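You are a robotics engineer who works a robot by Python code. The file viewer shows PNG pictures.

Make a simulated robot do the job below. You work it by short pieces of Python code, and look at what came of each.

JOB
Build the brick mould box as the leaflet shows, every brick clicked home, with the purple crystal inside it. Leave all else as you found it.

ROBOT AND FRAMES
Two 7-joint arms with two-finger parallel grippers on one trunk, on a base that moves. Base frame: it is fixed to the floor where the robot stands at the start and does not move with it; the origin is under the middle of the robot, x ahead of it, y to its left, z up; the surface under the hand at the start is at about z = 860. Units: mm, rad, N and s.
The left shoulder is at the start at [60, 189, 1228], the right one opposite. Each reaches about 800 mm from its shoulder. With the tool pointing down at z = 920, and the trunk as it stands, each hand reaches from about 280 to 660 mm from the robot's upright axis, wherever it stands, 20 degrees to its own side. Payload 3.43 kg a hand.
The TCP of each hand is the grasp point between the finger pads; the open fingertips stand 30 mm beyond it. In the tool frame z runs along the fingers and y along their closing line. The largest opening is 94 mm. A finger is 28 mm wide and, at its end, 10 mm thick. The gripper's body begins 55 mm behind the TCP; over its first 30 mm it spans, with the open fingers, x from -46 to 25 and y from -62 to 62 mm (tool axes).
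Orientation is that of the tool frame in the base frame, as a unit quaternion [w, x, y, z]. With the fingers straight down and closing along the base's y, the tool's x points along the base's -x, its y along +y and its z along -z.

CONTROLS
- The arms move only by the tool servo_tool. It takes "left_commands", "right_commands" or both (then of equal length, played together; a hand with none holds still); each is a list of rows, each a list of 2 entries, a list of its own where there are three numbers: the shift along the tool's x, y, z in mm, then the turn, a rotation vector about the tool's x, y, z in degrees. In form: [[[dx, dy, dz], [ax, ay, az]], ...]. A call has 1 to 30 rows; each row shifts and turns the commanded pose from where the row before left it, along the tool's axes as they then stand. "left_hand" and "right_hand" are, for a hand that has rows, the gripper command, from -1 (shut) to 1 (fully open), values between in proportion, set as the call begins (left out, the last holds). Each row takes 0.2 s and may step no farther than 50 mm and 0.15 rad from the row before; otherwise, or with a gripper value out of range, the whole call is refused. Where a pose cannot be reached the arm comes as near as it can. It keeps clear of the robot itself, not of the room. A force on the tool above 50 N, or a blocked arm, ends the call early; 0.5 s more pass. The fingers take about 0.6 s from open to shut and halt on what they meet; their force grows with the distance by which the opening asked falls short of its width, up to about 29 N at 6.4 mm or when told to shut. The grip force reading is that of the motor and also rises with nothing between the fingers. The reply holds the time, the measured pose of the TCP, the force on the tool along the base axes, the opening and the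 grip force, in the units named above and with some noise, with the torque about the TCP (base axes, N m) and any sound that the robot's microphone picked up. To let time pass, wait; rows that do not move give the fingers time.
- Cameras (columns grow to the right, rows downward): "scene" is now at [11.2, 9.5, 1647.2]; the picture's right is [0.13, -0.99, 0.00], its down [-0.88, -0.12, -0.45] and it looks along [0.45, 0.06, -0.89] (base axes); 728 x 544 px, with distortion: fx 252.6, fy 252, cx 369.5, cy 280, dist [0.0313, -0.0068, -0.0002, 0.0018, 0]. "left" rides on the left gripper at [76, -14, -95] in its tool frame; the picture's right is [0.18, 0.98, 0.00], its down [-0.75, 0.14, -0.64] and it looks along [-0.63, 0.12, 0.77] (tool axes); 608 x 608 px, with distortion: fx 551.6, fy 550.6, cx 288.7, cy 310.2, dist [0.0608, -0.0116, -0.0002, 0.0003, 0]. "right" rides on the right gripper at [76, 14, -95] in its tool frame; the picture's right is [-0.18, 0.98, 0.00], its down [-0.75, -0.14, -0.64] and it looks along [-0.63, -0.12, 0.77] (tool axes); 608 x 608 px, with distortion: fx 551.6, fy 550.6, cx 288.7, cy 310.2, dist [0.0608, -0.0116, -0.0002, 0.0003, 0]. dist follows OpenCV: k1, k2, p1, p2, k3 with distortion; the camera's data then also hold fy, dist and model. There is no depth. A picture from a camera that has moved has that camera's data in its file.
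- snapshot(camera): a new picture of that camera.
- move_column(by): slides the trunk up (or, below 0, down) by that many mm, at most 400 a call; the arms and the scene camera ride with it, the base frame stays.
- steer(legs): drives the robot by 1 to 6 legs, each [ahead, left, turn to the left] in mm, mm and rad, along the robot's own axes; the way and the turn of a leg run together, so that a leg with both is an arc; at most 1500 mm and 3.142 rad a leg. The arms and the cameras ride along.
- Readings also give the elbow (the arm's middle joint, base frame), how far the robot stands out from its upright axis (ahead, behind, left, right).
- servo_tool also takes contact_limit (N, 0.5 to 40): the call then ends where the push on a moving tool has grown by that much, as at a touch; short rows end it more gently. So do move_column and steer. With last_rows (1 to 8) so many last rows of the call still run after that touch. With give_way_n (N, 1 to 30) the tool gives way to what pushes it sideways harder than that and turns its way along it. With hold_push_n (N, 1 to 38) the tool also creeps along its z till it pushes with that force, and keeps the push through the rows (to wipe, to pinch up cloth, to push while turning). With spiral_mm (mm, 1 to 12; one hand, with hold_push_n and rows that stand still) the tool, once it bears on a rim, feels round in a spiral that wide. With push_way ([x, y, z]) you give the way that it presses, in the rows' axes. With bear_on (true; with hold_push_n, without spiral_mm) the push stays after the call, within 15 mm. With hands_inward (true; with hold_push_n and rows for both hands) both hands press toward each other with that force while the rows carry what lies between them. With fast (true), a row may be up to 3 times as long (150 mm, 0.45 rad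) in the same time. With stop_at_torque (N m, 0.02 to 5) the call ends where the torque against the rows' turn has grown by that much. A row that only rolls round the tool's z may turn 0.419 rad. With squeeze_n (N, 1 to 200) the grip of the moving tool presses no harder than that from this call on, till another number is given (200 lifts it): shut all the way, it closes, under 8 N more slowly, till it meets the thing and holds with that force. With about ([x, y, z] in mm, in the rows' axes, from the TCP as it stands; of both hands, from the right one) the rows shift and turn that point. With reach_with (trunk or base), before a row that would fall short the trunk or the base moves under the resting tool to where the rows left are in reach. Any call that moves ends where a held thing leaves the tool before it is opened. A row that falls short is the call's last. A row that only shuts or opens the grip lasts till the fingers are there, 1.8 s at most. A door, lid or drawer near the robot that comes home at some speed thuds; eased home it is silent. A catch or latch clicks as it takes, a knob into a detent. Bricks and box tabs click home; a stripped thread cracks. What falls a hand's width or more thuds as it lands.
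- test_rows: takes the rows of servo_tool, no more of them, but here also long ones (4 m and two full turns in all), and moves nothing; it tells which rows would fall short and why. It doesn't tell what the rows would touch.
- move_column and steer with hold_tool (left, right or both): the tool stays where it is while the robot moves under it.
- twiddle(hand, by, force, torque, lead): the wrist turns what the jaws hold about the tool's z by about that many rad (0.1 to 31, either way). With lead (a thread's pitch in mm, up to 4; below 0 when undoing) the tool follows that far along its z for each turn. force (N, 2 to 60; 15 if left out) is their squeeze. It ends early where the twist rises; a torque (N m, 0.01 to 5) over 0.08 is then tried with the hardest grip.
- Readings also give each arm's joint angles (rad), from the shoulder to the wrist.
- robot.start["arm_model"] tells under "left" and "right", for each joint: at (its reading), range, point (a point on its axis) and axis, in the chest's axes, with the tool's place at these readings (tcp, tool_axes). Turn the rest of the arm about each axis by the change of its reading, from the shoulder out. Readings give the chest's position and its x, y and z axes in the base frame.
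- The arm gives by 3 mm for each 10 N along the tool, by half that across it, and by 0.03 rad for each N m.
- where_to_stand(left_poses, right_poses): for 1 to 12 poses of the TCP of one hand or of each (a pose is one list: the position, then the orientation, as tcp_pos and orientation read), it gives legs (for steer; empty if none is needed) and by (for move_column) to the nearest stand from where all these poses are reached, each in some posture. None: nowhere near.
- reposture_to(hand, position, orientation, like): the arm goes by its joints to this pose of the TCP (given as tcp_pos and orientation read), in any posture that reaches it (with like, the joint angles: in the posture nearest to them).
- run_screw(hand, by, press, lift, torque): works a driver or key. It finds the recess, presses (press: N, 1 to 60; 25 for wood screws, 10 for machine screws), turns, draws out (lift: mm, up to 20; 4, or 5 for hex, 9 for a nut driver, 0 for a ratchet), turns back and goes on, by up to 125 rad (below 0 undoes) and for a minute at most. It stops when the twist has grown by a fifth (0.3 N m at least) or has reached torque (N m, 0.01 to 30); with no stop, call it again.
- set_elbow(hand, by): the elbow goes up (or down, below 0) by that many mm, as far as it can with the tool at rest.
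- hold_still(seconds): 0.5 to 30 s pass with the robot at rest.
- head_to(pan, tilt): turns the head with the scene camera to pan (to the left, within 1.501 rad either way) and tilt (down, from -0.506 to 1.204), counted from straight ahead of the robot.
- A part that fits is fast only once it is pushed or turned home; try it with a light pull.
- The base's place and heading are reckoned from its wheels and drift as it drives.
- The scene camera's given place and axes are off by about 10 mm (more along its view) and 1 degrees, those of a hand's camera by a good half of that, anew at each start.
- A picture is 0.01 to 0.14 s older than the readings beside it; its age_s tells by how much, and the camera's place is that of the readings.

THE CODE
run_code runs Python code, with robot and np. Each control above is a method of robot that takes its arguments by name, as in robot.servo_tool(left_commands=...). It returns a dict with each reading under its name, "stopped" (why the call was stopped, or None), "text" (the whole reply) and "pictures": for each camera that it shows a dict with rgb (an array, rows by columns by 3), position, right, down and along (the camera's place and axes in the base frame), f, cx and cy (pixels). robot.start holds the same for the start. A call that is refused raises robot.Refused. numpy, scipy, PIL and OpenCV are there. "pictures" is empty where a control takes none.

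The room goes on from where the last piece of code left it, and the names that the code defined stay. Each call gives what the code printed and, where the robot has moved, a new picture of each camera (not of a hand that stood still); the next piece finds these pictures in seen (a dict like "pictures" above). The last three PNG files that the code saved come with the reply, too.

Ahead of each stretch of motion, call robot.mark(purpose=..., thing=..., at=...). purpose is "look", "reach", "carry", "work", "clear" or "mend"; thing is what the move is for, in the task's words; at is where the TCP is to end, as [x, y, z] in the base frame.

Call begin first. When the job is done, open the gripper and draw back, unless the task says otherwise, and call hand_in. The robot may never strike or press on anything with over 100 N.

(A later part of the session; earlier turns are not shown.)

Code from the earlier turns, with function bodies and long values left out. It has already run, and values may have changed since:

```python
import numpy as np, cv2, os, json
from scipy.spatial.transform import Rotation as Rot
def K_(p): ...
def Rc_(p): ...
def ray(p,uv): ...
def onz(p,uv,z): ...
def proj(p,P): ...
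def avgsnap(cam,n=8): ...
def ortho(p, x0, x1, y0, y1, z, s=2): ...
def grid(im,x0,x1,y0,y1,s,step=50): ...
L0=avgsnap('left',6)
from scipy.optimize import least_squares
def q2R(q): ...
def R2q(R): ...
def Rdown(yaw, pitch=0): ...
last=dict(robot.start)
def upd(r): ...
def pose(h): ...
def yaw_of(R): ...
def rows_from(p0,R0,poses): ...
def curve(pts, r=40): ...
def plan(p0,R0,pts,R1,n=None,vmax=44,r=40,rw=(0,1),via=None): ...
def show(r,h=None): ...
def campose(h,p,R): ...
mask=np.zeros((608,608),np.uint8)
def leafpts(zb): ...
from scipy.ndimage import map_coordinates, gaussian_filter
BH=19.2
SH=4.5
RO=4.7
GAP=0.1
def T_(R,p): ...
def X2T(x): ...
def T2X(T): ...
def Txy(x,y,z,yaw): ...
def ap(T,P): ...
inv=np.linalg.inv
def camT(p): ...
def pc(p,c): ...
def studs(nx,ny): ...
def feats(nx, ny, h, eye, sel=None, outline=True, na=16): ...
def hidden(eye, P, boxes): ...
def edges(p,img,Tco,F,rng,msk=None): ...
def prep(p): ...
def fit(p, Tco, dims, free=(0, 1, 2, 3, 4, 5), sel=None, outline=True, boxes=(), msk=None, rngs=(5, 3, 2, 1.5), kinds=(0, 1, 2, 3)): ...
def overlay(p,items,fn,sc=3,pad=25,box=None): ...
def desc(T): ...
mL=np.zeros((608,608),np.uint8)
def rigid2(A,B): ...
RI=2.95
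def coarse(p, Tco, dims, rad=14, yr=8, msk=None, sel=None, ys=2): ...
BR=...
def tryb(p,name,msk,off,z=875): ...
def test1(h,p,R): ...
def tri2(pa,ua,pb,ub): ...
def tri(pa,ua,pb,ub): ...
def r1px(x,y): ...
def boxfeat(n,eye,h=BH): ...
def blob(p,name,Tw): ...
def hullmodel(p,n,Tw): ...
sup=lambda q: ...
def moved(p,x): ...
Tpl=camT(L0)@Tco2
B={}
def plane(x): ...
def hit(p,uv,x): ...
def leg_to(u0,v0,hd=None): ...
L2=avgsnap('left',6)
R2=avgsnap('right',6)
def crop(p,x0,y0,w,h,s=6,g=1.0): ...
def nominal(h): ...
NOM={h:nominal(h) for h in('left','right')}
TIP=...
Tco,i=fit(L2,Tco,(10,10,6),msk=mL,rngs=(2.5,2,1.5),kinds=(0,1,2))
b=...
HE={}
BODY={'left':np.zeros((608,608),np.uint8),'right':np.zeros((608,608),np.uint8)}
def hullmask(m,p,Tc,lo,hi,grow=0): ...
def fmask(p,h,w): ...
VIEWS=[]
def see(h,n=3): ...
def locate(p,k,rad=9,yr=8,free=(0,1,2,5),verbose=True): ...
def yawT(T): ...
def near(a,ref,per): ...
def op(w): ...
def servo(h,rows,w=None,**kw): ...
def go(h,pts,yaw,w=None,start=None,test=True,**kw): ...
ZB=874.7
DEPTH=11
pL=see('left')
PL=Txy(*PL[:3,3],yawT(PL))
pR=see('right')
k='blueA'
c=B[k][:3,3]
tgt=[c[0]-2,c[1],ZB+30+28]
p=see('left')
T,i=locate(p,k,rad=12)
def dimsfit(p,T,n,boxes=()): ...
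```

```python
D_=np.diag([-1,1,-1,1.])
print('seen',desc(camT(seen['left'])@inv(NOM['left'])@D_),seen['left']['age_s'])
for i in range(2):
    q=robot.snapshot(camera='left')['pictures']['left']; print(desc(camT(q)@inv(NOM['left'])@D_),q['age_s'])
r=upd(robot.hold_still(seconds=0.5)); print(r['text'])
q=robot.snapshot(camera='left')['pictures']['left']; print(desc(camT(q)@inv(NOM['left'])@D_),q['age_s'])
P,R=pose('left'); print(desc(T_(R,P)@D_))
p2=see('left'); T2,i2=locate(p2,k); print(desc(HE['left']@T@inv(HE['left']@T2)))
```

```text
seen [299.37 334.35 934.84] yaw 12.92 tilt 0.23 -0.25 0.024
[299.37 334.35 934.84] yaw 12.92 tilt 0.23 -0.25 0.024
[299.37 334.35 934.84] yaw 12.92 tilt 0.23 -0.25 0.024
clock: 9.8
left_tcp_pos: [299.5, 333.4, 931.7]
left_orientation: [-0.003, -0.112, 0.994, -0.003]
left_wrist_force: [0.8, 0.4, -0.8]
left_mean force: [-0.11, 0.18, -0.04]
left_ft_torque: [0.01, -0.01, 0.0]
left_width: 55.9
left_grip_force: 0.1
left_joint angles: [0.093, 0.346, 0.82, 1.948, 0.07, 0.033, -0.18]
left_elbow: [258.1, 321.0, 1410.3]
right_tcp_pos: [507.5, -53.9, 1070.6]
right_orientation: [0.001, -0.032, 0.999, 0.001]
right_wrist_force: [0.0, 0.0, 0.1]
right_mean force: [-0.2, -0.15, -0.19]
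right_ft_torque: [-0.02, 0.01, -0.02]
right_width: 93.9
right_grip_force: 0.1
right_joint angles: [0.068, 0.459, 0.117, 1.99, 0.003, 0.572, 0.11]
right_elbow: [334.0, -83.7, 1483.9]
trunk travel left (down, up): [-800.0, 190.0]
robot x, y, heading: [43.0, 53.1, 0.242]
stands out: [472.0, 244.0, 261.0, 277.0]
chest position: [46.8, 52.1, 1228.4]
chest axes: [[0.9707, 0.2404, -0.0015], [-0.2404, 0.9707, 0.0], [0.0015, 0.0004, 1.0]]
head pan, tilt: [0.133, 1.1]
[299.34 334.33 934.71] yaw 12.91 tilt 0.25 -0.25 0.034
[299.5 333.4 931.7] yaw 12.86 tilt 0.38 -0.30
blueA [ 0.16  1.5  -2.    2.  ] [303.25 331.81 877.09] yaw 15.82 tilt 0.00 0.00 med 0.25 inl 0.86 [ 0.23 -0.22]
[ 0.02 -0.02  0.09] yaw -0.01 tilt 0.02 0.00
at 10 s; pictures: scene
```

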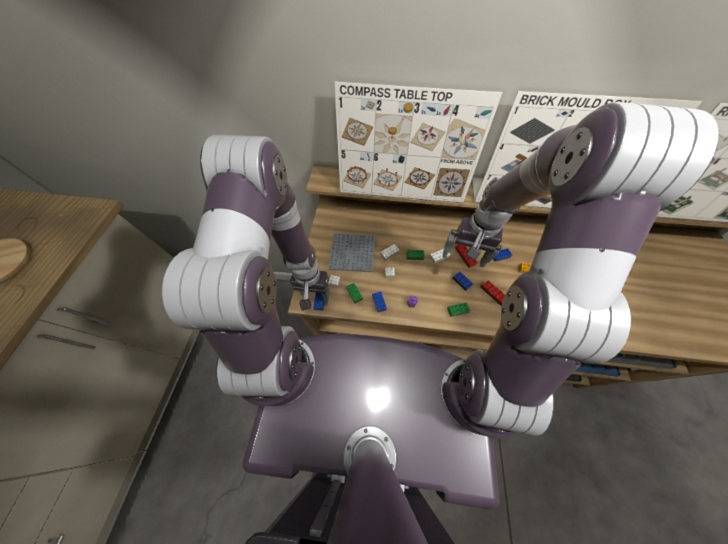

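```python
SH=4.3; GAP=0.22; RI=3.0; RO=4.65
def see(h,n=3):
    p=avgsnap(h,n); p['h']=h; p['Tk']=camT(p)@inv(NOM[h]); P,R=pose(h); p['Tt']=T_(R,P); p['Tc']=p['Tt']@HE[h]; p['w']=last[h+'_width']; p['m']=fmask(p,h,p['w']); p['stand']=STAND; p['obs']={}; VIEWS.append(p); return p
STAND=1
Z=[[0,0,0],[0,0,0]]
def grip(h,k,p,T,off=0.0,depth=None,cross=False,side=0.0,**kw):
    # off: grip this far from the brick's middle toward the camera's side (tool +x)
    depth=DEPTH if depth is None else depth
    Tw=p['Tc']@T; yw=near(yawT(Tw)+(90 if cross else 0),yaw_of(pose(h)[1]),90 if BR[k][3]==2 else 180)
    tgt=Tw[:3,3]+[0,0,30-depth]+Rdown(yw).apply([off,side,0]); print('grip at',tgt,round(yw,2))
    go(h,[tgt+[0,0,14],tgt],yw,vmax=16,r=10)
    r=servo(h,[Z],w=0,**kw); return r
def inhand(p,k,T0=None,free=(0,1,2,3,4,5),verbose=True):
    h=p['h']; n=BR[k][3]; T=inv(HE[h])@(HELD[h] if T0 is None else T0)
    T,b=coarse(p,T,(n,2,BH),msk=p['m'],rad=3,yr=3,ys=1)
    T,i=fit(p,T,(n,2,BH),free=(0,1,2,5),msk=p['m'],rngs=(4,2.5),kinds=(0,1,2))
    T,i=fit(p,T,(n,2,BH),free=free,msk=p['m'],rngs=(2.5,2),kinds=(0,1,2))
    if verbose: print('in hand',k,desc(D_@HE[h]@T),'med %.2f inl %.2f N %d'%(i['med'],i['inl'],i['N']))
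    return T,i
HELD={}
p=see('left'); T,i=locate(p,k); p['obs'][k]=T
grip('left',k,p,T)
HELD['left']=D_@Txy(0,0,-(30-DEPTH),0)
p=see('left'); T,i=inhand(p,k); overlay(p,[(T,i)],'a.png',4,pad=60)
```

```text
blueA [ 0.16  0.   -3.    2.  ] [303.2  330.76 874.48] yaw 15.79 tilt 0.00 0.00 med 0.22 inl 0.93 [ 0.09 -0.09]
grip at [303.2  330.76 893.48] 15.79
stopped: None | t 11.1
left [302.4 331.5 895. ] yaw 15.98 z [-0.  0. -1.] F [0.6, 0.5, -0.2] T [0.0, -0.02, 0.0] w 55.9 g 0.0 q [0.079, 0.314, 1.1, 1.693, -0.108, 0.031, 0.065]
{"left joints allow a turn about the tool's z of": [5.76, -2.967]}
stopped: None | t 12.1
left [301.5 331.9 894.8] yaw 15.87 z [-0.  0. -1.] F [-0.1, -0.7, 0.6] T [-0.01, 0.01, 0.03] w 30.4 g 28.7 q [0.082, 0.314, 1.094, 1.696, -0.106, 0.035, 0.061]
{'left_mean force': [0.18, 0.09, 0.11], 'right_mean force': [-0.05, -0.1, -0.06], "left joints allow a turn about the tool's z of": [5.76, -2.967]}
in hand blueA [  1.21   0.35 -18.97] yaw -0.12 tilt -0.08 -0.39 med 0.23 inl 0.61 N 249
at 12 s; pictures: scene, left, a.png
```

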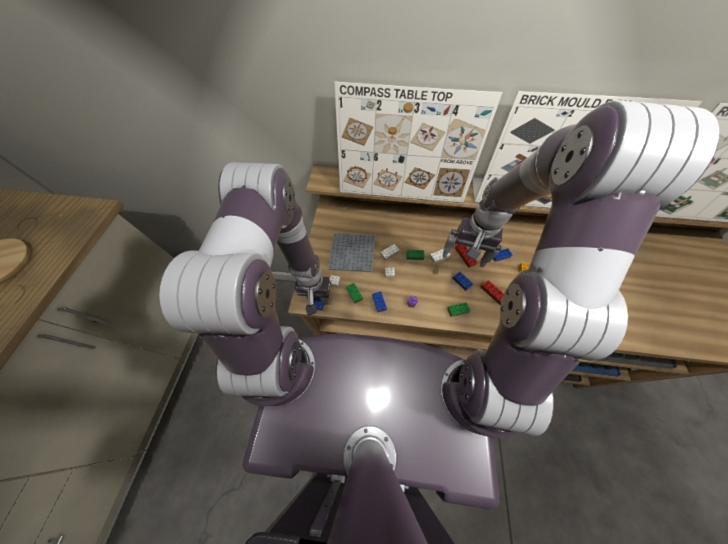

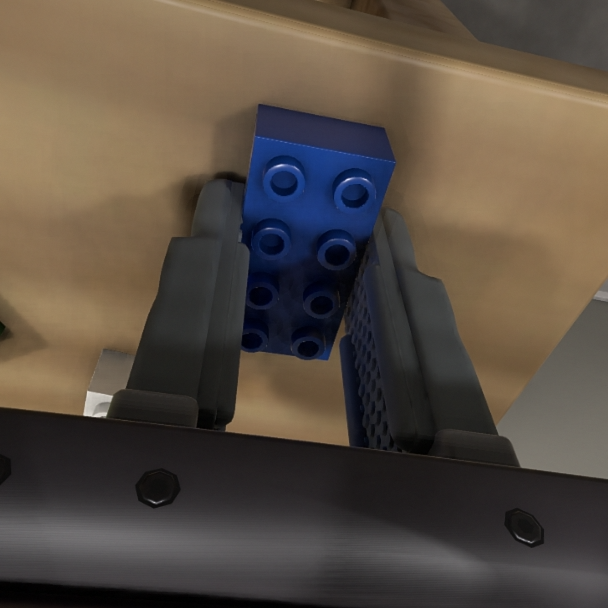

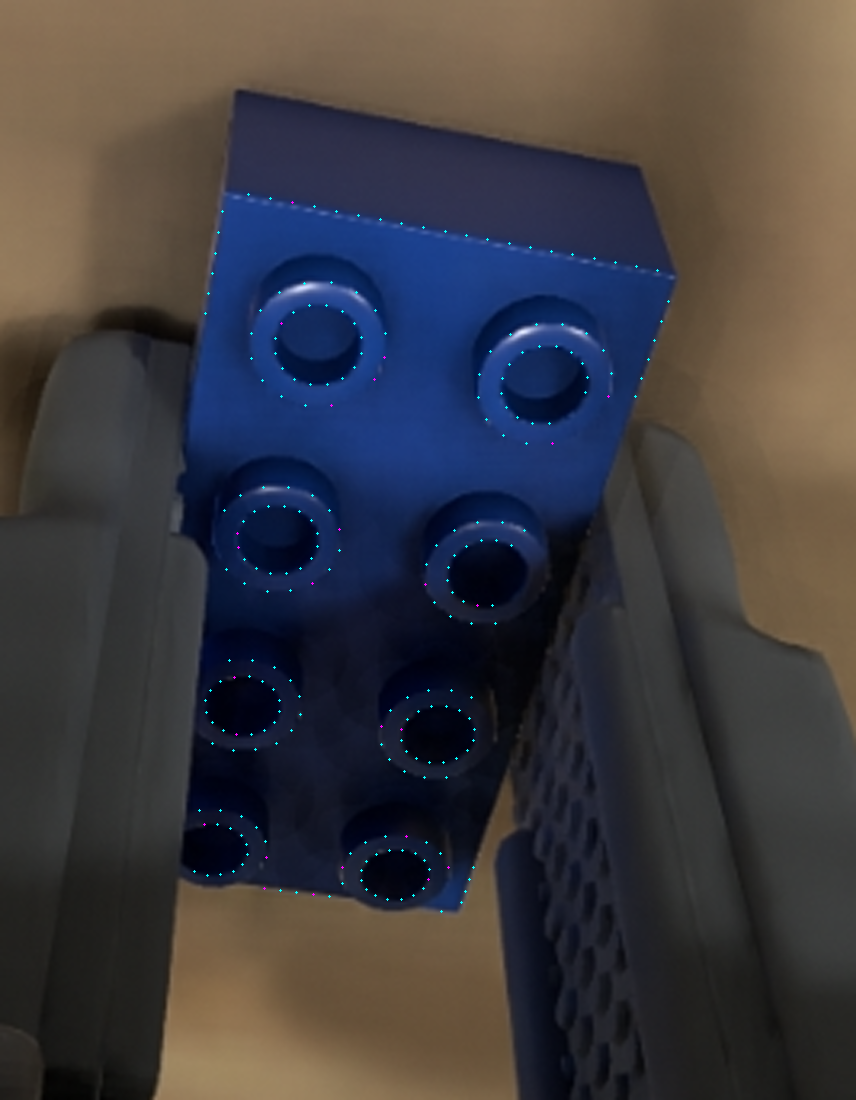

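```python
LH=19.2
SLOT={'bl':(48,32,90,4,1),'br':(48,-32,90,4,1),'wl':(0,48,0,4,1),'wr':(0,-48,0,4,1),'fl':(-48,32,90,4,1),'fr':(-48,-32,90,4,1),
'rr':(16,-48,0,6,2),'yb':(48,16,90,6,2),'yf':(-48,-16,90,6,2),'rl':(-16,48,0,6,2),
'gb':(48,0,90,4,3),'gf':(-48,0,90,4,3),'gl':(0,48,0,4,3),'gr':(0,-48,0,4,3),
'cbl':(48,48,0,2,3),'cbr':(48,-48,0,2,3),'cfl':(-48,48,0,2,3),'cfr':(-48,-48,0,2,3)}
def slotT(s): x,y,a,n,l=SLOT[s]; return Txy(x,y,l*LH,a)
DONE=[]
def bbox(T,n,top=0.0,g=0.0): return (T,[-n*8+GAP-g,-16+GAP-g,-BH],[n*8-GAP+g,16-GAP+g,top])
def structF(eye,extra=(),parts=None):
    out=[]; allp=[('plate',np.eye(4),(10,10,6))]+[(s,slotT(s),(SLOT[s][3],2,BH)) for s in DONE]
    for j,(s,Ts,dm) in enumerate(allp):
        if parts is not None and s not in parts: continue
        P,N,kd,g=feats(*dm,ap(inv(Ts),eye[None])[0],outline=(s=='plate'))
        P=ap(Ts,P); N=N@Ts[:3,:3].T
        bx=[bbox(slotT(t),SLOT[t][3],top=0 if SLOT[t][4]<=(0 if s=='plate' else SLOT[s][4]) else 3,g=1.0) for t in DONE if t!=s]+list(extra)
        v=(kd<3)&~hidden(eye,P,bx); out.append((P[v],N[v],kd[v],np.full(v.sum(),j)))
    return tuple(np.concatenate([o[i] for o in out]) for i in range(4))
def fitF(p,Tco,Ffun,free=(0,1,2,3,4,5),rngs=(3,2,1.5),prior=None):
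    img=p.setdefault('img',prep(p)); free=list(free)
    for rng in rngs:
        F=Ffun(Tco); ok,tg,n,w=edges(p,img,Tco,F,rng,p['m']); P=F[0][ok]; tg=tg[ok]; n=n[ok]; w=w[ok]; kd=F[2][ok]
        def res(z):
            x=np.zeros(6); x[free]=z[:len(free)]; x[3:]*=0.02
            b=np.r_[z[len(free):],0,0][kd]
            return np.r_[w*(((pc(p,ap(Tco@X2T(x),P))-tg)*n).sum(1)+b),z[len(free):]*0.5]
        o=least_squares(res,np.zeros(len(free)+2),loss='cauchy',f_scale=max(0.3,rng/6))
        x=np.zeros(6); x[free]=o.x[:len(free)]; x[3:]*=0.02; Tco=Tco@X2T(x)
    rr=o.fun[:-2]/w
    return Tco,dict(P=P,tg=tg,n=n,w=w,kd=kd,rr=rr,gid=F[3][ok],bias=o.x[-2:],med=np.median(np.abs(rr)),inl=(np.abs(rr)<0.7).mean(),N=len(rr))
def coarseF(p,Tco,F,rad=5,yr=1.5):
    img=p.setdefault('img',prep(p)); g=np.log(img.mean(2)+15); P,N,kd,_=F; v=kd==0; P,N=P[v],N[v]
    uv=pc(p,ap(Tco,P)); ii=np.clip(uv.round().astype(int),0,607); v=(uv>10).all(1)&(uv<597).all(1)&(p['m'][ii[:,1],ii[:,0]]==0); P,N=P[v],N[v]
    if len(P)>500: j=np.random.RandomState(0).choice(len(P),500,replace=False); P,N=P[j],N[j]
    best=(-9,)
    for yw in np.arange(-yr,yr+.01,0.75):
        for dx in np.arange(-rad,rad+.01,0.5):
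            for dy in np.arange(-rad,rad+.01,0.5):
                T=Tco@Txy(dx,dy,0,yw); a=pc(p,ap(T,np.vstack([P+0.8*N,P-0.8*N]))); s=map_coordinates(g,[a[:,1],a[:,0]],order=1,mode='nearest')
                sc=np.clip(s[:len(P)]-s[len(P):],-0.2,0.2).mean()
                if sc>best[0]: best=(sc,dx,dy,yw)
    return Tco@Txy(best[1],best[2],0,best[3]),best
def findplate(p,Tb=None,k=None,rad=5,free=(0,1,2,3,4,5),parts=None,T0=None,verbose=True):
    def Ff(T):
        ex=[] if Tb is None else [bbox(inv(T)@Tb,BR[k][3],top=SH,g=1.5)]
        return structF(inv(T)[:3,3],ex,parts)
    T=inv(p['Tc'])@PL if T0 is None else T0; b=None
    if rad: T,b=coarseF(p,T,Ff(T),rad)
    T,i=fitF(p,T,Ff,free=(0,1,2,5),rngs=(3.5,2.5)); T,i=fitF(p,T,Ff,free=free,rngs=(2.5,1.8))
    if verbose: print('plate',None if b is None else np.round(b,2),desc(p['Tc']@T),'med %.2f inl %.2f N %d'%(i['med'],i['inl'],i['N']))
    return T,i
def tool_for(h,s,yawref,up=0.0,Pw=None):
    # level tool pose that puts the held brick 'up' mm over its seat
    Ts=(PL if Pw is None else Pw)@slotT(s); Hb=D_@HELD[h]; per=90 if SLOT[s][3]==2 else 180
    yw=near(yawT(Ts)-yawT(Hb),yawref,per)
    return Ts[:3,3]+[0,0,up]-Rot.from_euler('z',yw,degrees=True).apply(Hb[:3,3]),yw
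def measure(h,k,s,fn='a.png',rad=5):
    p=see(h); Tb,ib=inhand(p,k); Tp,ip=findplate(p,Tb,k,rad=rad); p['obs']['plate']=Tp; p['obs']['held']=Tb
    rel=inv(Tp@slotT(s))@Tb; per=90 if SLOT[s][3]==2 else 180; fl=Txy(0,0,0,-per*np.round(yawT(rel)/per)); rel=rel@fl
    print('brick from its seat (slot axes):',desc(rel))
    if fn: overlay(p,[(Tb,ib),(Tp,ip)],fn,2.2,pad=15)
    return p,Tb,Tp,rel
HELD['left']=HE['left']@T; print(desc(D_@HELD['left']))
s='bl'; q,yw=tool_for('left',s,-74,17); p0,_=pose('left'); print(q,yw)
robot.mark(purpose='carry',thing='first blue brick to the back row (step 2)',at=list(q-[0,0,17]))
go('left',[p0+[0,0,50],q+[0,0,28],q],yw,rw=(0.08,0.92),r=30)
p,Tb,Tp,rel=measure('left',k,s)
```

```text
[  1.21   0.35 -18.97] yaw -0.12 tilt -0.08 -0.39
[562.32 350.28 918.73] -72.84206533330448
stopped: None | t 15.6
left [564.4 350.  920.3] yaw -72.85 z [ 0.    0.01 -1.  ] F [-0.4, -0.1, -0.3] T [-0.05, -0.03, 0.01] w 30.4 g 28.9 q [-0.051, 1.065, 0.325, 0.997, -0.007, 0.749, -1.459]
{"left joints allow a turn about the tool's z of": [1.396, -4.363]}
in hand blueA [  1.2    0.35 -19.12] yaw -0.13 tilt -0.03 -0.56 med 0.23 inl 0.61 N 246
plate [ 0.19 -2.   -1.    0.  ] [525.05 303.18 863.51] yaw 16.99 tilt 0.10 0.33 med 0.22 inl 0.90 N 1019
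brick from its seat (slot axes): [ 0.43 -3.69 18.37] yaw 0.03 tilt -0.00 0.15
at 16 s; pictures: scene, left, a.png
```

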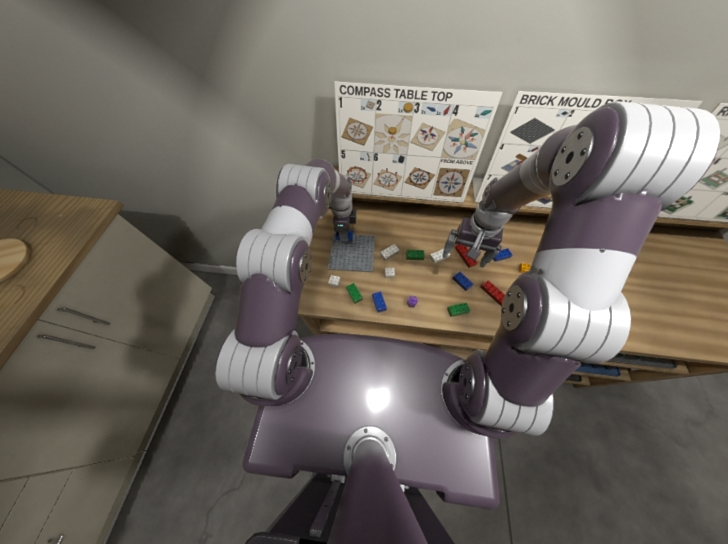

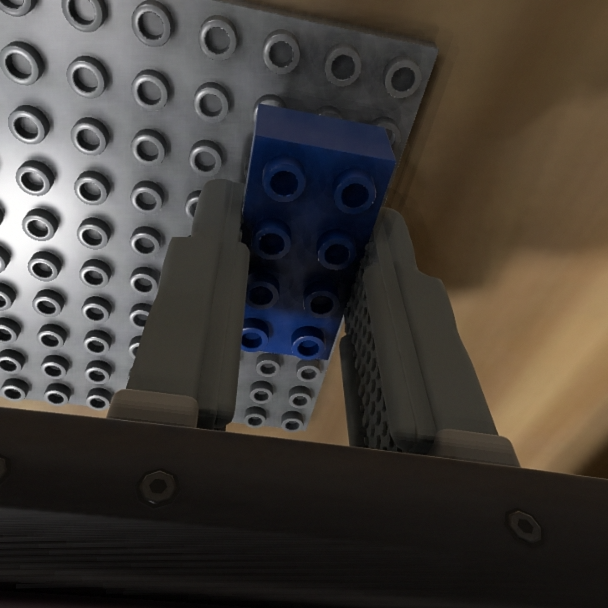

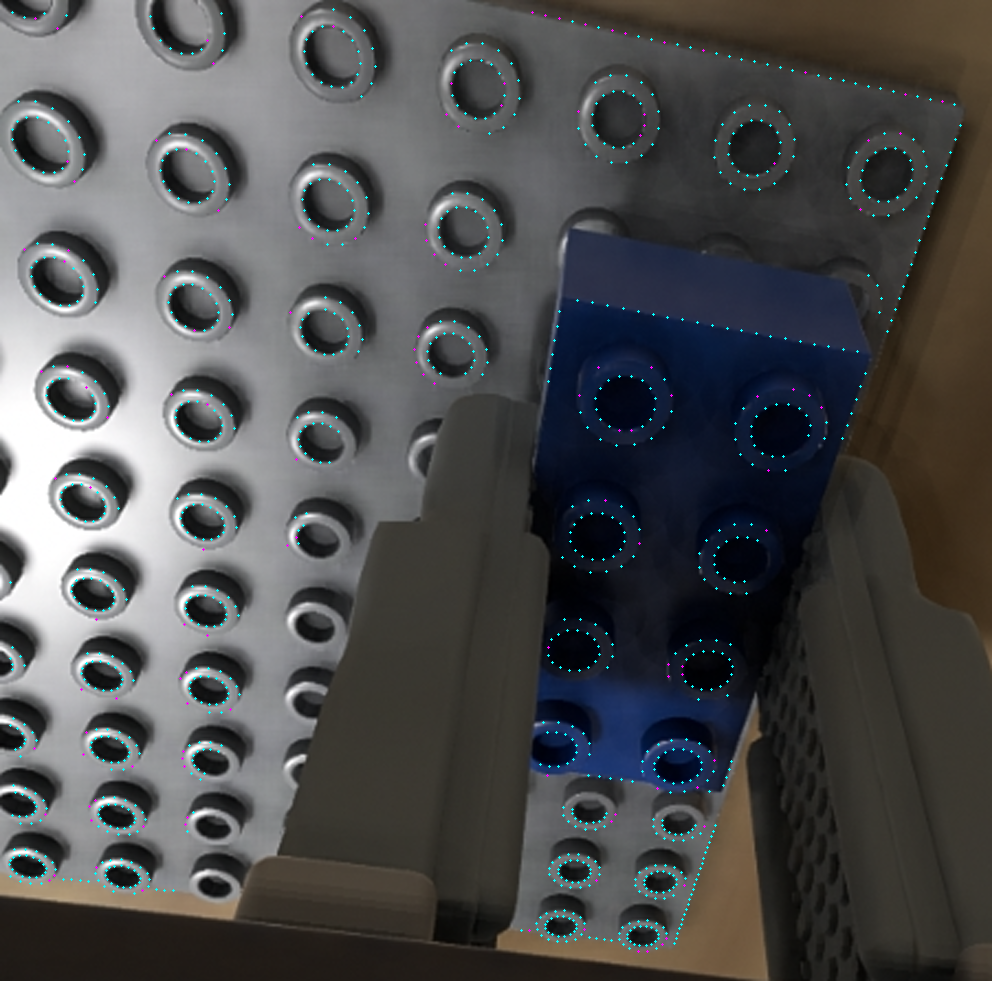

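```python
def fine(h,s,Tb,Tp,up,n=None,tiltgain=0.5,step=5.0,shift=(0,0),**kw):
    Ts=HE[h]@Tp@slotT(s); Hb=HE[h]@Tb; rel=inv(Ts)@Hb; per=90 if SLOT[s][3]==2 else 180
    fl=Txy(0,0,0,-per*np.round(yawT(rel)/per)); Hb=Hb@fl; rel=rel@fl
    rv=Rot.from_matrix(rel[:3,:3]).as_rotvec(); keep=np.r_[rv[:2]*(1-tiltgain),0]
    z0=rel[2,3]; n=n or max(2,int(np.ceil(abs(z0-up)/step))+1)
    w=np.array([min(1,(i+1)/1.5,(n-i)/2.5) for i in range(n)]); t=np.cumsum(w)/w.sum(); poses=[]
    for a in t:
        b=min(1,a/0.75); x=np.r_[rel[:2,3]*(1-b)+np.array(shift)*b,z0+(up-z0)*a,rv*(1-b)+keep*b]; M=Ts@X2T(x)@inv(Hb); poses.append((M[:3,3],Rot.from_matrix(M[:3,:3])))
    return servo(h,rows_from(np.zeros(3),Rot.identity(),poses),**kw)
PL=p['Tc']@Tp; PL=Txy(*PL[:3,3],yawT(PL))
fine('left',s,Tb,Tp,6.0)
p,Tb,Tp,rel=measure('left',k,s,rad=2)
```

```text
stopped: None | t 16.7
left [559.7 348.2 909.6] yaw -72.85 z [ 0.    0.01 -1.  ] F [0.3, 0.9, 1.0] T [0.01, -0.01, -0.02] w 30.4 g 28.4 q [-0.051, 1.077, 0.337, 0.998, -0.009, 0.723, -1.457]
{"left joints allow a turn about the tool's z of": [1.396, -4.363]}
in hand blueA [  1.14   0.33 -19.05] yaw -0.13 tilt 0.08 -0.26 med 0.25 inl 0.57 N 235
plate [ 0.19 -1.5  -0.5   0.  ] [523.93 302.82 864.1 ] yaw 16.94 tilt 0.16 0.43 med 0.22 inl 0.88 N 905
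brick from its seat (slot axes): [0.2  0.23 7.13] yaw 0.09 tilt -0.11 -0.13
at 17 s; pictures: scene, left, a.png
```

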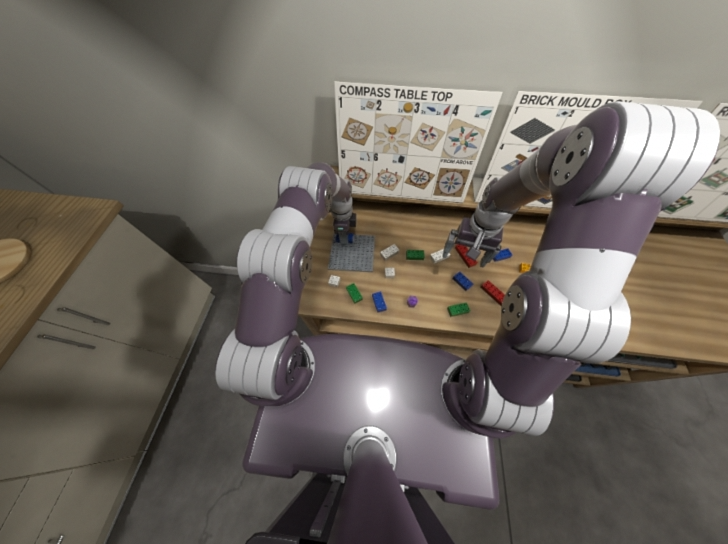

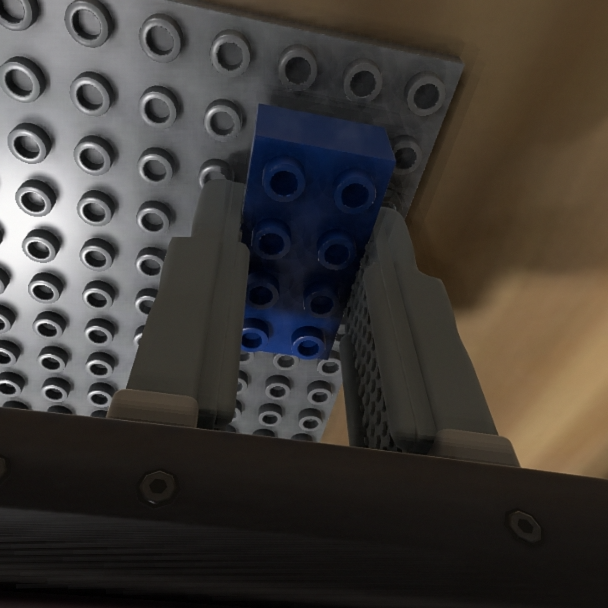

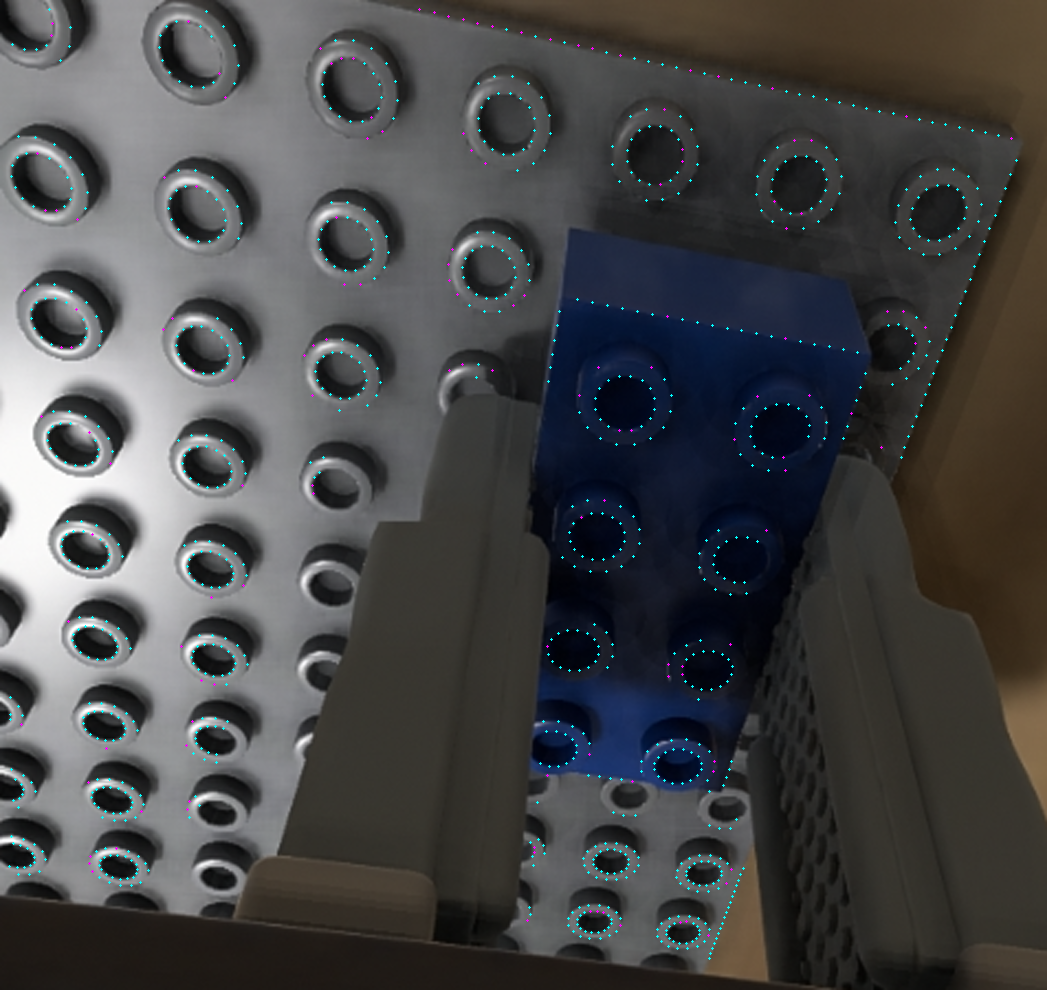

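```python
robot.mark(purpose='work',thing='press the first blue brick home',at=list(pose('left')[0]-[0,0,7]))
r=fine('left',s,Tb,Tp,0.5,n=5,tiltgain=0); print(r['text'])
p,Tb,Tp,rel=measure('left',k,s,rad=2,fn=None)
```

```text
stopped: None | t 17.8
left [560.5 348.1 904.8] yaw -72.84 z [ 0.01  0.01 -1.  ] F [-1.3, 0.3, 6.5] T [-0.02, 0.05, -0.05] w 30.4 g 29.0 q [-0.052, 1.094, 0.333, 0.984, -0.009, 0.723, -1.457]
{"left joints allow a turn about the tool's z of": [1.396, -4.363]}
clock: 17.8
left_tcp_pos: [560.5, 348.1, 904.8]
left_orientation: [0.0, 0.594, 0.805, 0.005]
left_wrist_force: [-1.3, 0.3, 6.5]
left_ft_torque: [-0.02, 0.05, -0.05]
left_width: 30.4
left_grip_force: 29.0
left_joint angles: [-0.052, 1.094, 0.333, 0.984, -0.009, 0.723, -1.457]
left_elbow: [353.4, 304.7, 1289.9]
right_tcp_pos: [507.0, -54.3, 1070.8]
right_orientation: [0.001, -0.032, 0.999, 0.001]
right_wrist_force: [0.2, 0.0, 0.0]
right_ft_torque: [0.05, -0.01, 0.03]
right_width: 93.9
right_grip_force: 0.0
right_joint angles: [0.068, 0.461, 0.11, 1.998, 0.003, 0.569, 0.11]
right_elbow: [332.4, -83.1, 1484.3]
left joints allow a turn about the tool's z of: [1.396, -4.363]
trunk travel left (down, up): [-800.0, 190.0]
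robot x, y, heading: [43.0, 53.1, 0.242]
stands out: [620.0, 244.0, 266.0, 277.0]
chest position: [46.0, 53.0, 1227.6]
chest axes: [[0.9707, 0.2405, -0.0014], [-0.2405, 0.9707, 0.0002], [0.0014, 0.0002, 1.0]]
head pan, tilt: [0.133, 1.1]
in hand blueA [  1.11   0.33 -19.02] yaw -0.13 tilt 0.12 -0.21 med 0.24 inl 0.59 N 241
plate [ 0.19 -1.    0.    0.  ] [524.78 302.93 863.14] yaw 17.10 tilt -0.02 0.27 med 0.25 inl 0.89 N 880
brick from its seat (slot axes): [-0.22  0.09  3.27] yaw -0.08 tilt -0.19 -0.23
at 18 s; pictures: scene, left
```

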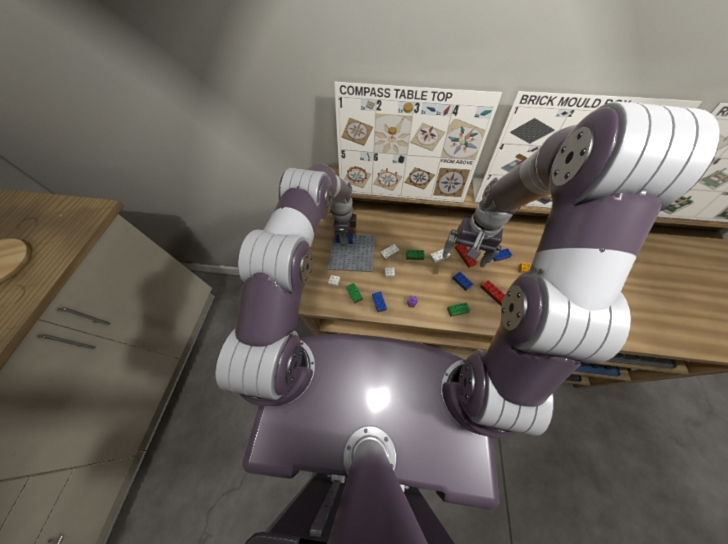

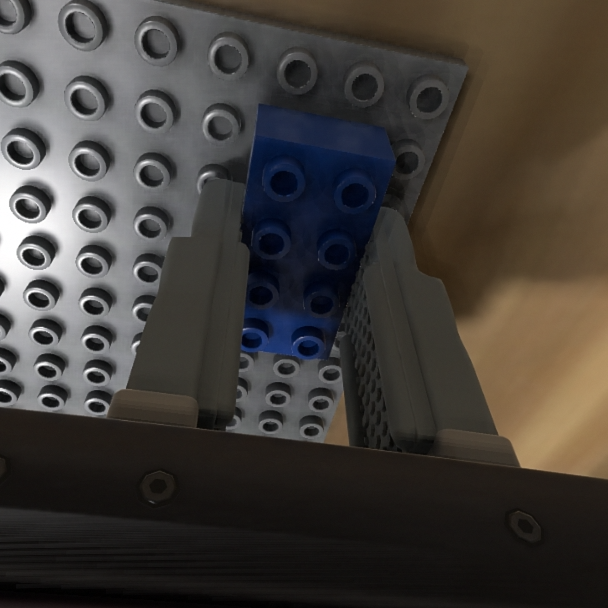

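```python
r=servo('left',[Z]*4,hold_push_n=25); print(r['text'][:600])
p,Tb,Tp,rel=measure('left',k,s,rad=2,fn=None)
```

```text
stopped: None | t 18.9
left [559.9 348.  902. ] yaw -72.85 z [ 0.01  0.01 -1.  ] F [-3.6, -1.0, 22.5] T [-0.11, 0.21, -0.08] w 30.4 g 29.1 q [-0.049, 1.117, 0.325, 0.965, -0.005, 0.73, -1.463]
{'left_mean force': [-3.8, -1.12, 17.76], 'right_mean force': [0.17, -0.06, 0.1], "left joints allow a turn about the tool's z of": [1.396, -4.363], 'heard': 'click'}
clock: 18.9
left_tcp_pos: [559.9, 348.0, 902.0]
left_orientation: [0.0, 0.594, 0.805, 0.004]
left_wrist_force: [-3.6, -1.0, 22.5]
left_mean force: [-3.8, -1.12, 17.76]
left_ft_torque: [-0.11, 0.21, -0.08]
left_width: 30.4
left_grip_force: 29.1
left_joint angles: [-0.049, 1.117, 0.325, 0.965, -0.005, 0.73, -1.463]
left_elbow: [357.7, 309.3, 1284.5]
right_tcp_pos: [505.9, -53.7, 1070.9]
right_orientation: [0.001, -0.032, 0.999, 0.002]
right_wrist_force: [0.3, 0.3, -0.3]
right_mean force: [0.17, -0.06, 0.1]
right_ft_torque: [0.01, -0.02, -0.01]
right_width: 93.9
right_grip_force: 0.0
right_joint 
in hand blueA [  1.02   0.32 -18.9 ] yaw -0.13 tilt 0.26 -0.18 med 0.23 inl 0.60 N 240
plate [ 0.19 -1.5  -0.5   0.  ] [524.11 302.75 863.6 ] yaw 17.11 tilt 0.07 0.31 med 0.24 inl 0.89 N 851
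brick from its seat (slot axes): [-0.11  0.07  0.18] yaw -0.08 tilt -0.22 -0.26
at 19 s; pictures: scene, left
```

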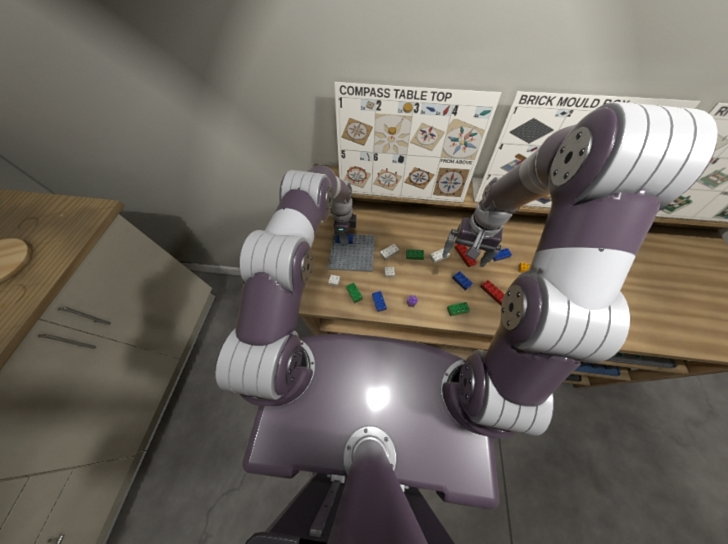

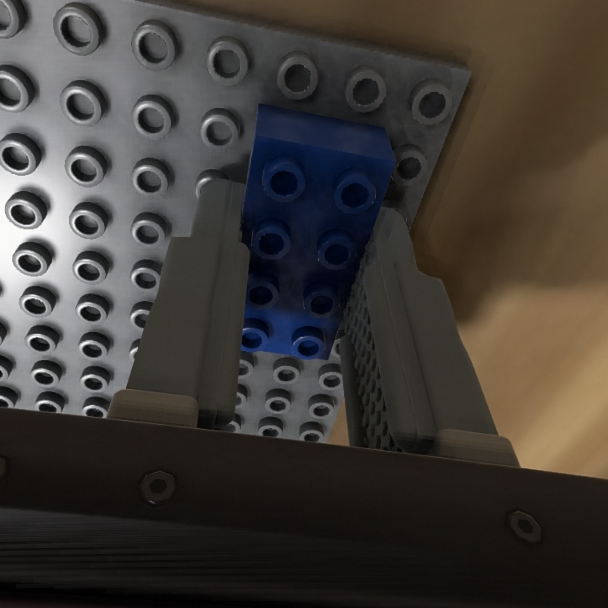

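```python
r=upd(robot.hold_still(seconds=0.5)); show(r,'left')
```

```text
stopped: None | t 19.4
left [559.9 348.1 902. ] yaw -72.85 z [ 0.01  0.01 -1.  ] F [-4.3, -1.0, 21.5] T [-0.14, 0.18, -0.06] w 30.4 g 29.0 q [-0.049, 1.115, 0.326, 0.965, -0.003, 0.728, -1.463]
{'left_mean force': [-4.53, -0.95, 21.75], 'right_mean force': [-0.49, -0.09, -0.17]}
at 19 s; pictures: scene
```

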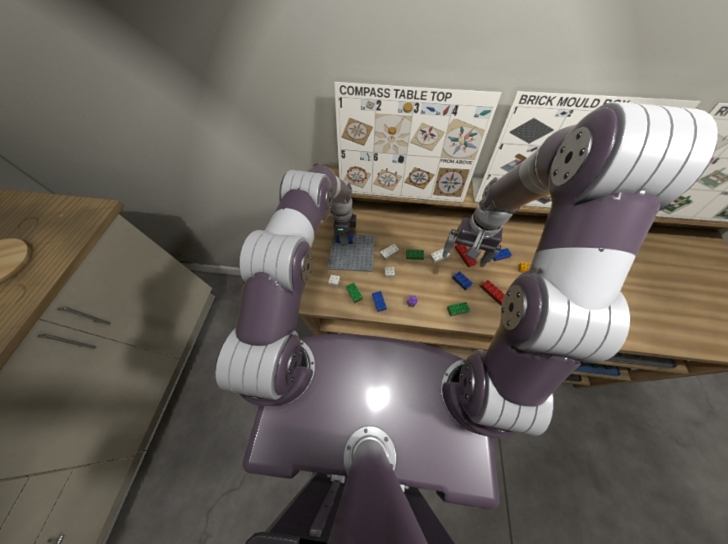

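```python
DONE.append('bl')
robot.mark(purpose='clear',thing='first blue brick',at=list(pose('left')[0]+[0,0,40]))
r=servo('left',[[[0,0,-4],[0,0,0]]])
```

```text
stopped: None | t 20.1
left [560.9 348.9 901.3] yaw -72.91 z [ 0.01  0.   -1.  ] F [0.0, -0.5, 14.4] T [-0.01, 0.13, 0.02] w 30.4 g 28.8 q [-0.049, 1.112, 0.328, 0.969, -0.003, 0.726, -1.463]
{"left joints allow a turn about the tool's z of": [1.396, -4.363]}
at 20 s; pictures: scene
```

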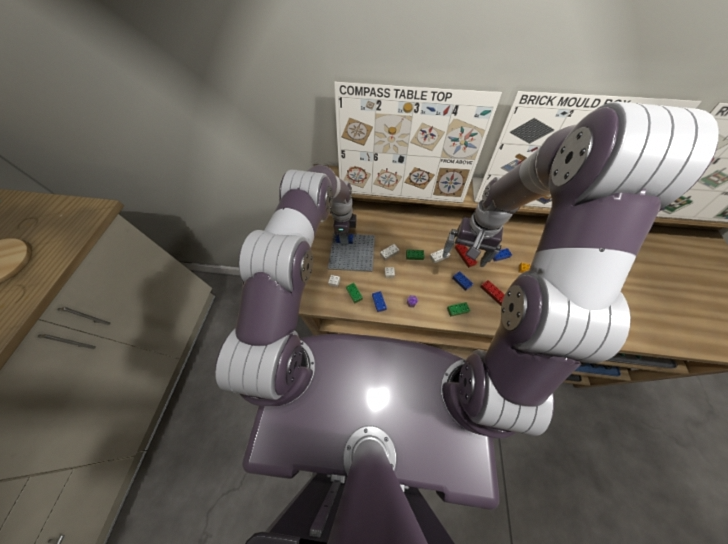

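```python
def unload(h,keep=3.0):
    f=last[h+'_wrist_force'][2]; dz=float(np.clip((f-keep)/2.4,0,14))
    if dz>0.5: servo(h,[[[0,0,-dz],[0,0,0]]])
def hover_for(k,yawref,off=0.0,cross=False,up=26):
    yw=near(yawT(B[k])+(90 if cross else 0),yawref,90 if BR[k][3]==2 else 180)
    return B[k][:3,3]+[0,0,30+up]+Rdown(yw).apply([off,0,0]),yw
def leave(h,pts,yaw,w=48,lift=40,wait=2,rw=(0.1,0.92),**kw):
    # open, rise straight, and travel on in one call
    p0,R0=pose(h); rows=[Z]*wait+plan(p0,R0,[p0+[0,0,lift]]+list(pts),Rdown(yaw),rw=rw,r=kw.pop('r',25))
    t=robot.test_rows(**{h+'_commands':rows})['text']
    if 'every row is in reach' not in t: raise RuntimeError(t)
    return servo(h,rows,w,**kw)
unload('left')
k='blueB'; q,yw=hover_for(k,-145)
robot.mark(purpose='reach',thing='second blue brick (step 2)',at=list(B[k][:3,3]+[0,0,19]))
leave('left',[q+[0,0,22],q],yw,lift=52,rw=(0.14,0.92))
p=see('left'); T,i=locate(p,k,rad=10); p['obs'][k]=T; overlay(p,[(T,i)],'a.png',3,pad=60)
```

```text
stopped: None | t 20.5
left [560.9 348.9 901.3] yaw -72.91 z [ 0.01  0.   -1.  ] F [0.5, 0.6, 3.7] T [-0.04, -0.01, 0.0] w 30.4 g 28.4 q [-0.049, 1.101, 0.333, 0.979, -0.003, 0.719, -1.463]
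{"left joints allow a turn about the tool's z of": [1.396, -4.363]}
stopped: None | t 24.2
left [363.9 144.  928.7] yaw -145.34 z [ 0.  0. -1.] F [0.3, 0.0, 0.5] T [0.01, -0.01, -0.01] w 48.5 g 0.1 q [-0.578, 0.478, 0.731, 1.73, -0.005, 0.201, -2.196]
{"left joints allow a turn about the tool's z of": [0.698, -5.236]}
blueB [0.16 2.5  2.   2.  ] [365.79 141.26 875.72] yaw -142.90 tilt 0.00 0.00 med 0.35 inl 0.70 [ 0.12 -0.57]
at 24 s; pictures: scene, left, a.png
```

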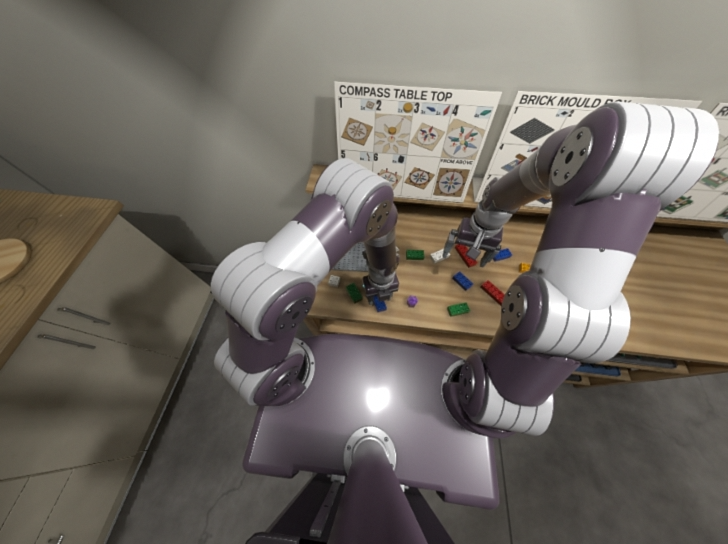

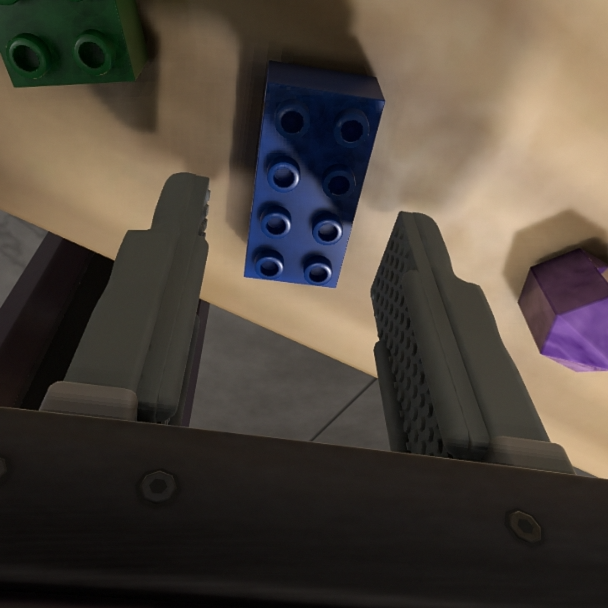

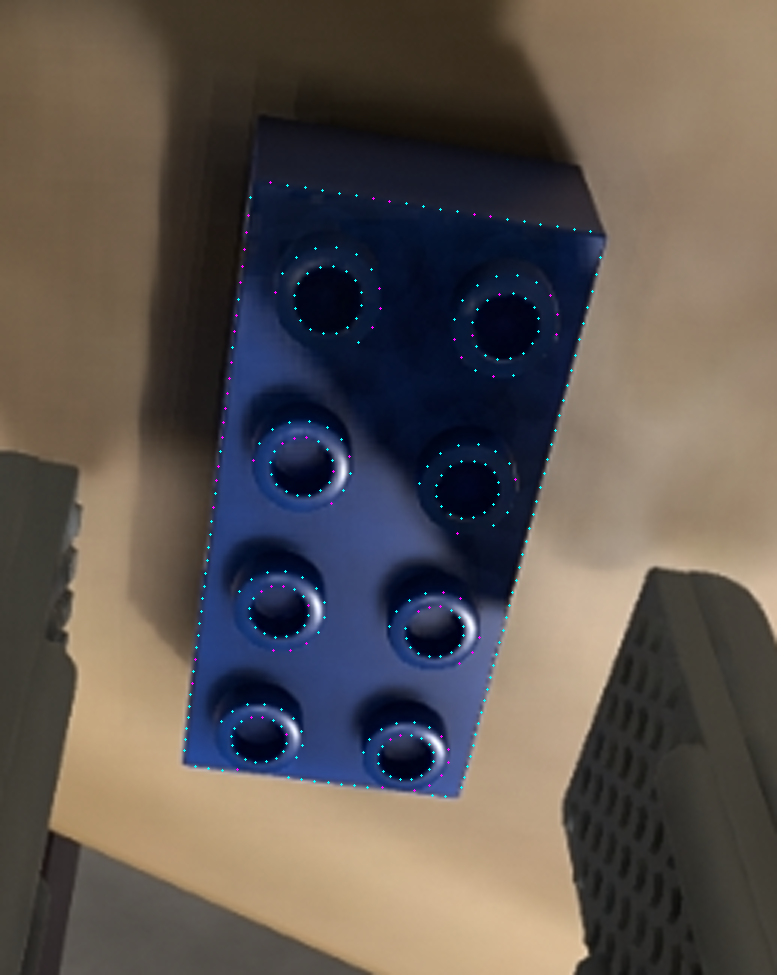

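```python
def take(h,k,p,T,off=0.0,depth=None,cross=False,side=0.0,fn=None,**kw):
    depth=DEPTH if depth is None else depth
    grip(h,k,p,T,off,depth,cross,side,**kw)
    HELD[h]=D_@Txy(off,-side+(0.33 if h=='left' else 0),-(30-depth),90 if cross else 0)
    p=see(h); T,i=inhand(p,k); HELD[h]=HE[h]@T; p['obs']['held']=T
    if fn: overlay(p,[(T,i)],fn,4,pad=60)
    return p,T
def carry(h,k,s,yawref,what,up=17,zt=None,via=(),rw=(0.08,0.92),**kw):
    q,yw=tool_for(h,s,yawref,up); p0,_=pose(h)
    top=max([SLOT[t][4] for t in DONE]+[1])*LH+PL[2,3]+SH+14+BH-(D_@HELD[h])[2,3]
    zt=zt or max(top,q[2]+12)
    robot.mark(purpose='carry',thing=what,at=list(q-[0,0,up]))
    go(h,[[p0[0],p0[1],max(p0[2]+45,zt-10)]]+list(via)+[[q[0],q[1],zt+6],q],yw,rw=rw,r=22,**kw)
    return measure(h,k,s)
T,i=locate(p,k,rad=3,free=(0,1,5))
take('left',k,p,T)
s='br'; p,Tb,Tp,rel=carry('left',k,s,-73,'second blue brick to the back row (step 2)')
```

```text
blueB [0.16 2.5  2.   2.  ] [365.51 140.88 874.7 ] yaw -142.99 tilt 0.00 0.00 med 0.46 inl 0.67 [ 0.35 -0.94]
grip at [365.51 140.88 893.7 ] -142.99
stopped: None | t 25.6
left [366.1 140.4 894.3] yaw -142.80 z [-0.01  0.   -1.  ] F [0.2, 0.8, -0.4] T [0.01, -0.02, 0.01] w 48.5 g 0.0 q [-0.585, 0.59, 0.75, 1.648, -0.005, 0.155, -2.149]
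{"left joints allow a turn about the tool's z of": [0.873, -5.061]}
stopped: None | t 26.6
left [366.4 140.9 893.7] yaw -142.91 z [ 0.    0.01 -1.  ] F [-0.2, 0.2, 2.3] T [0.07, 0.04, 0.03] w 31.2 g 28.9 q [-0.586, 0.588, 0.752, 1.655, -0.031, 0.145, -2.119]
{'left_mean force': [-0.03, 0.05, 0.9], 'right_mean force': [0.21, -0.06, -0.06], "left joints allow a turn about the tool's z of": [0.873, -5.061]}
in hand blueB [  0.11   0.38 -18.72] yaw -0.08 tilt -0.36 -0.05 med 0.23 inl 0.52 N 230
stopped: None | t 29.4
left [579.9 285.3 917.3] yaw -72.91 z [-0.   -0.01 -1.  ] F [-0.5, 0.1, 0.1] T [0.02, -0.01, -0.01] w 31.2 g 28.8 q [-0.171, 1.108, 0.304, 0.942, 0.007, 0.787, -1.347]
{"left joints allow a turn about the tool's z of": [1.571, -4.363]}
in hand blueB [  0.17   0.35 -18.81] yaw -0.06 tilt -0.33 -0.19 med 0.25 inl 0.62 N 255
plate [ 0.19 -1.   -1.    0.  ] [524.62 302.51 863.68] yaw 17.16 tilt 0.05 0.27 med 0.26 inl 0.87 N 624
brick from its seat (slot axes): [-0.86  0.01 15.8 ] yaw -0.14 tilt 0.89 0.35
at 29 s; pictures: scene, left, a.png
```

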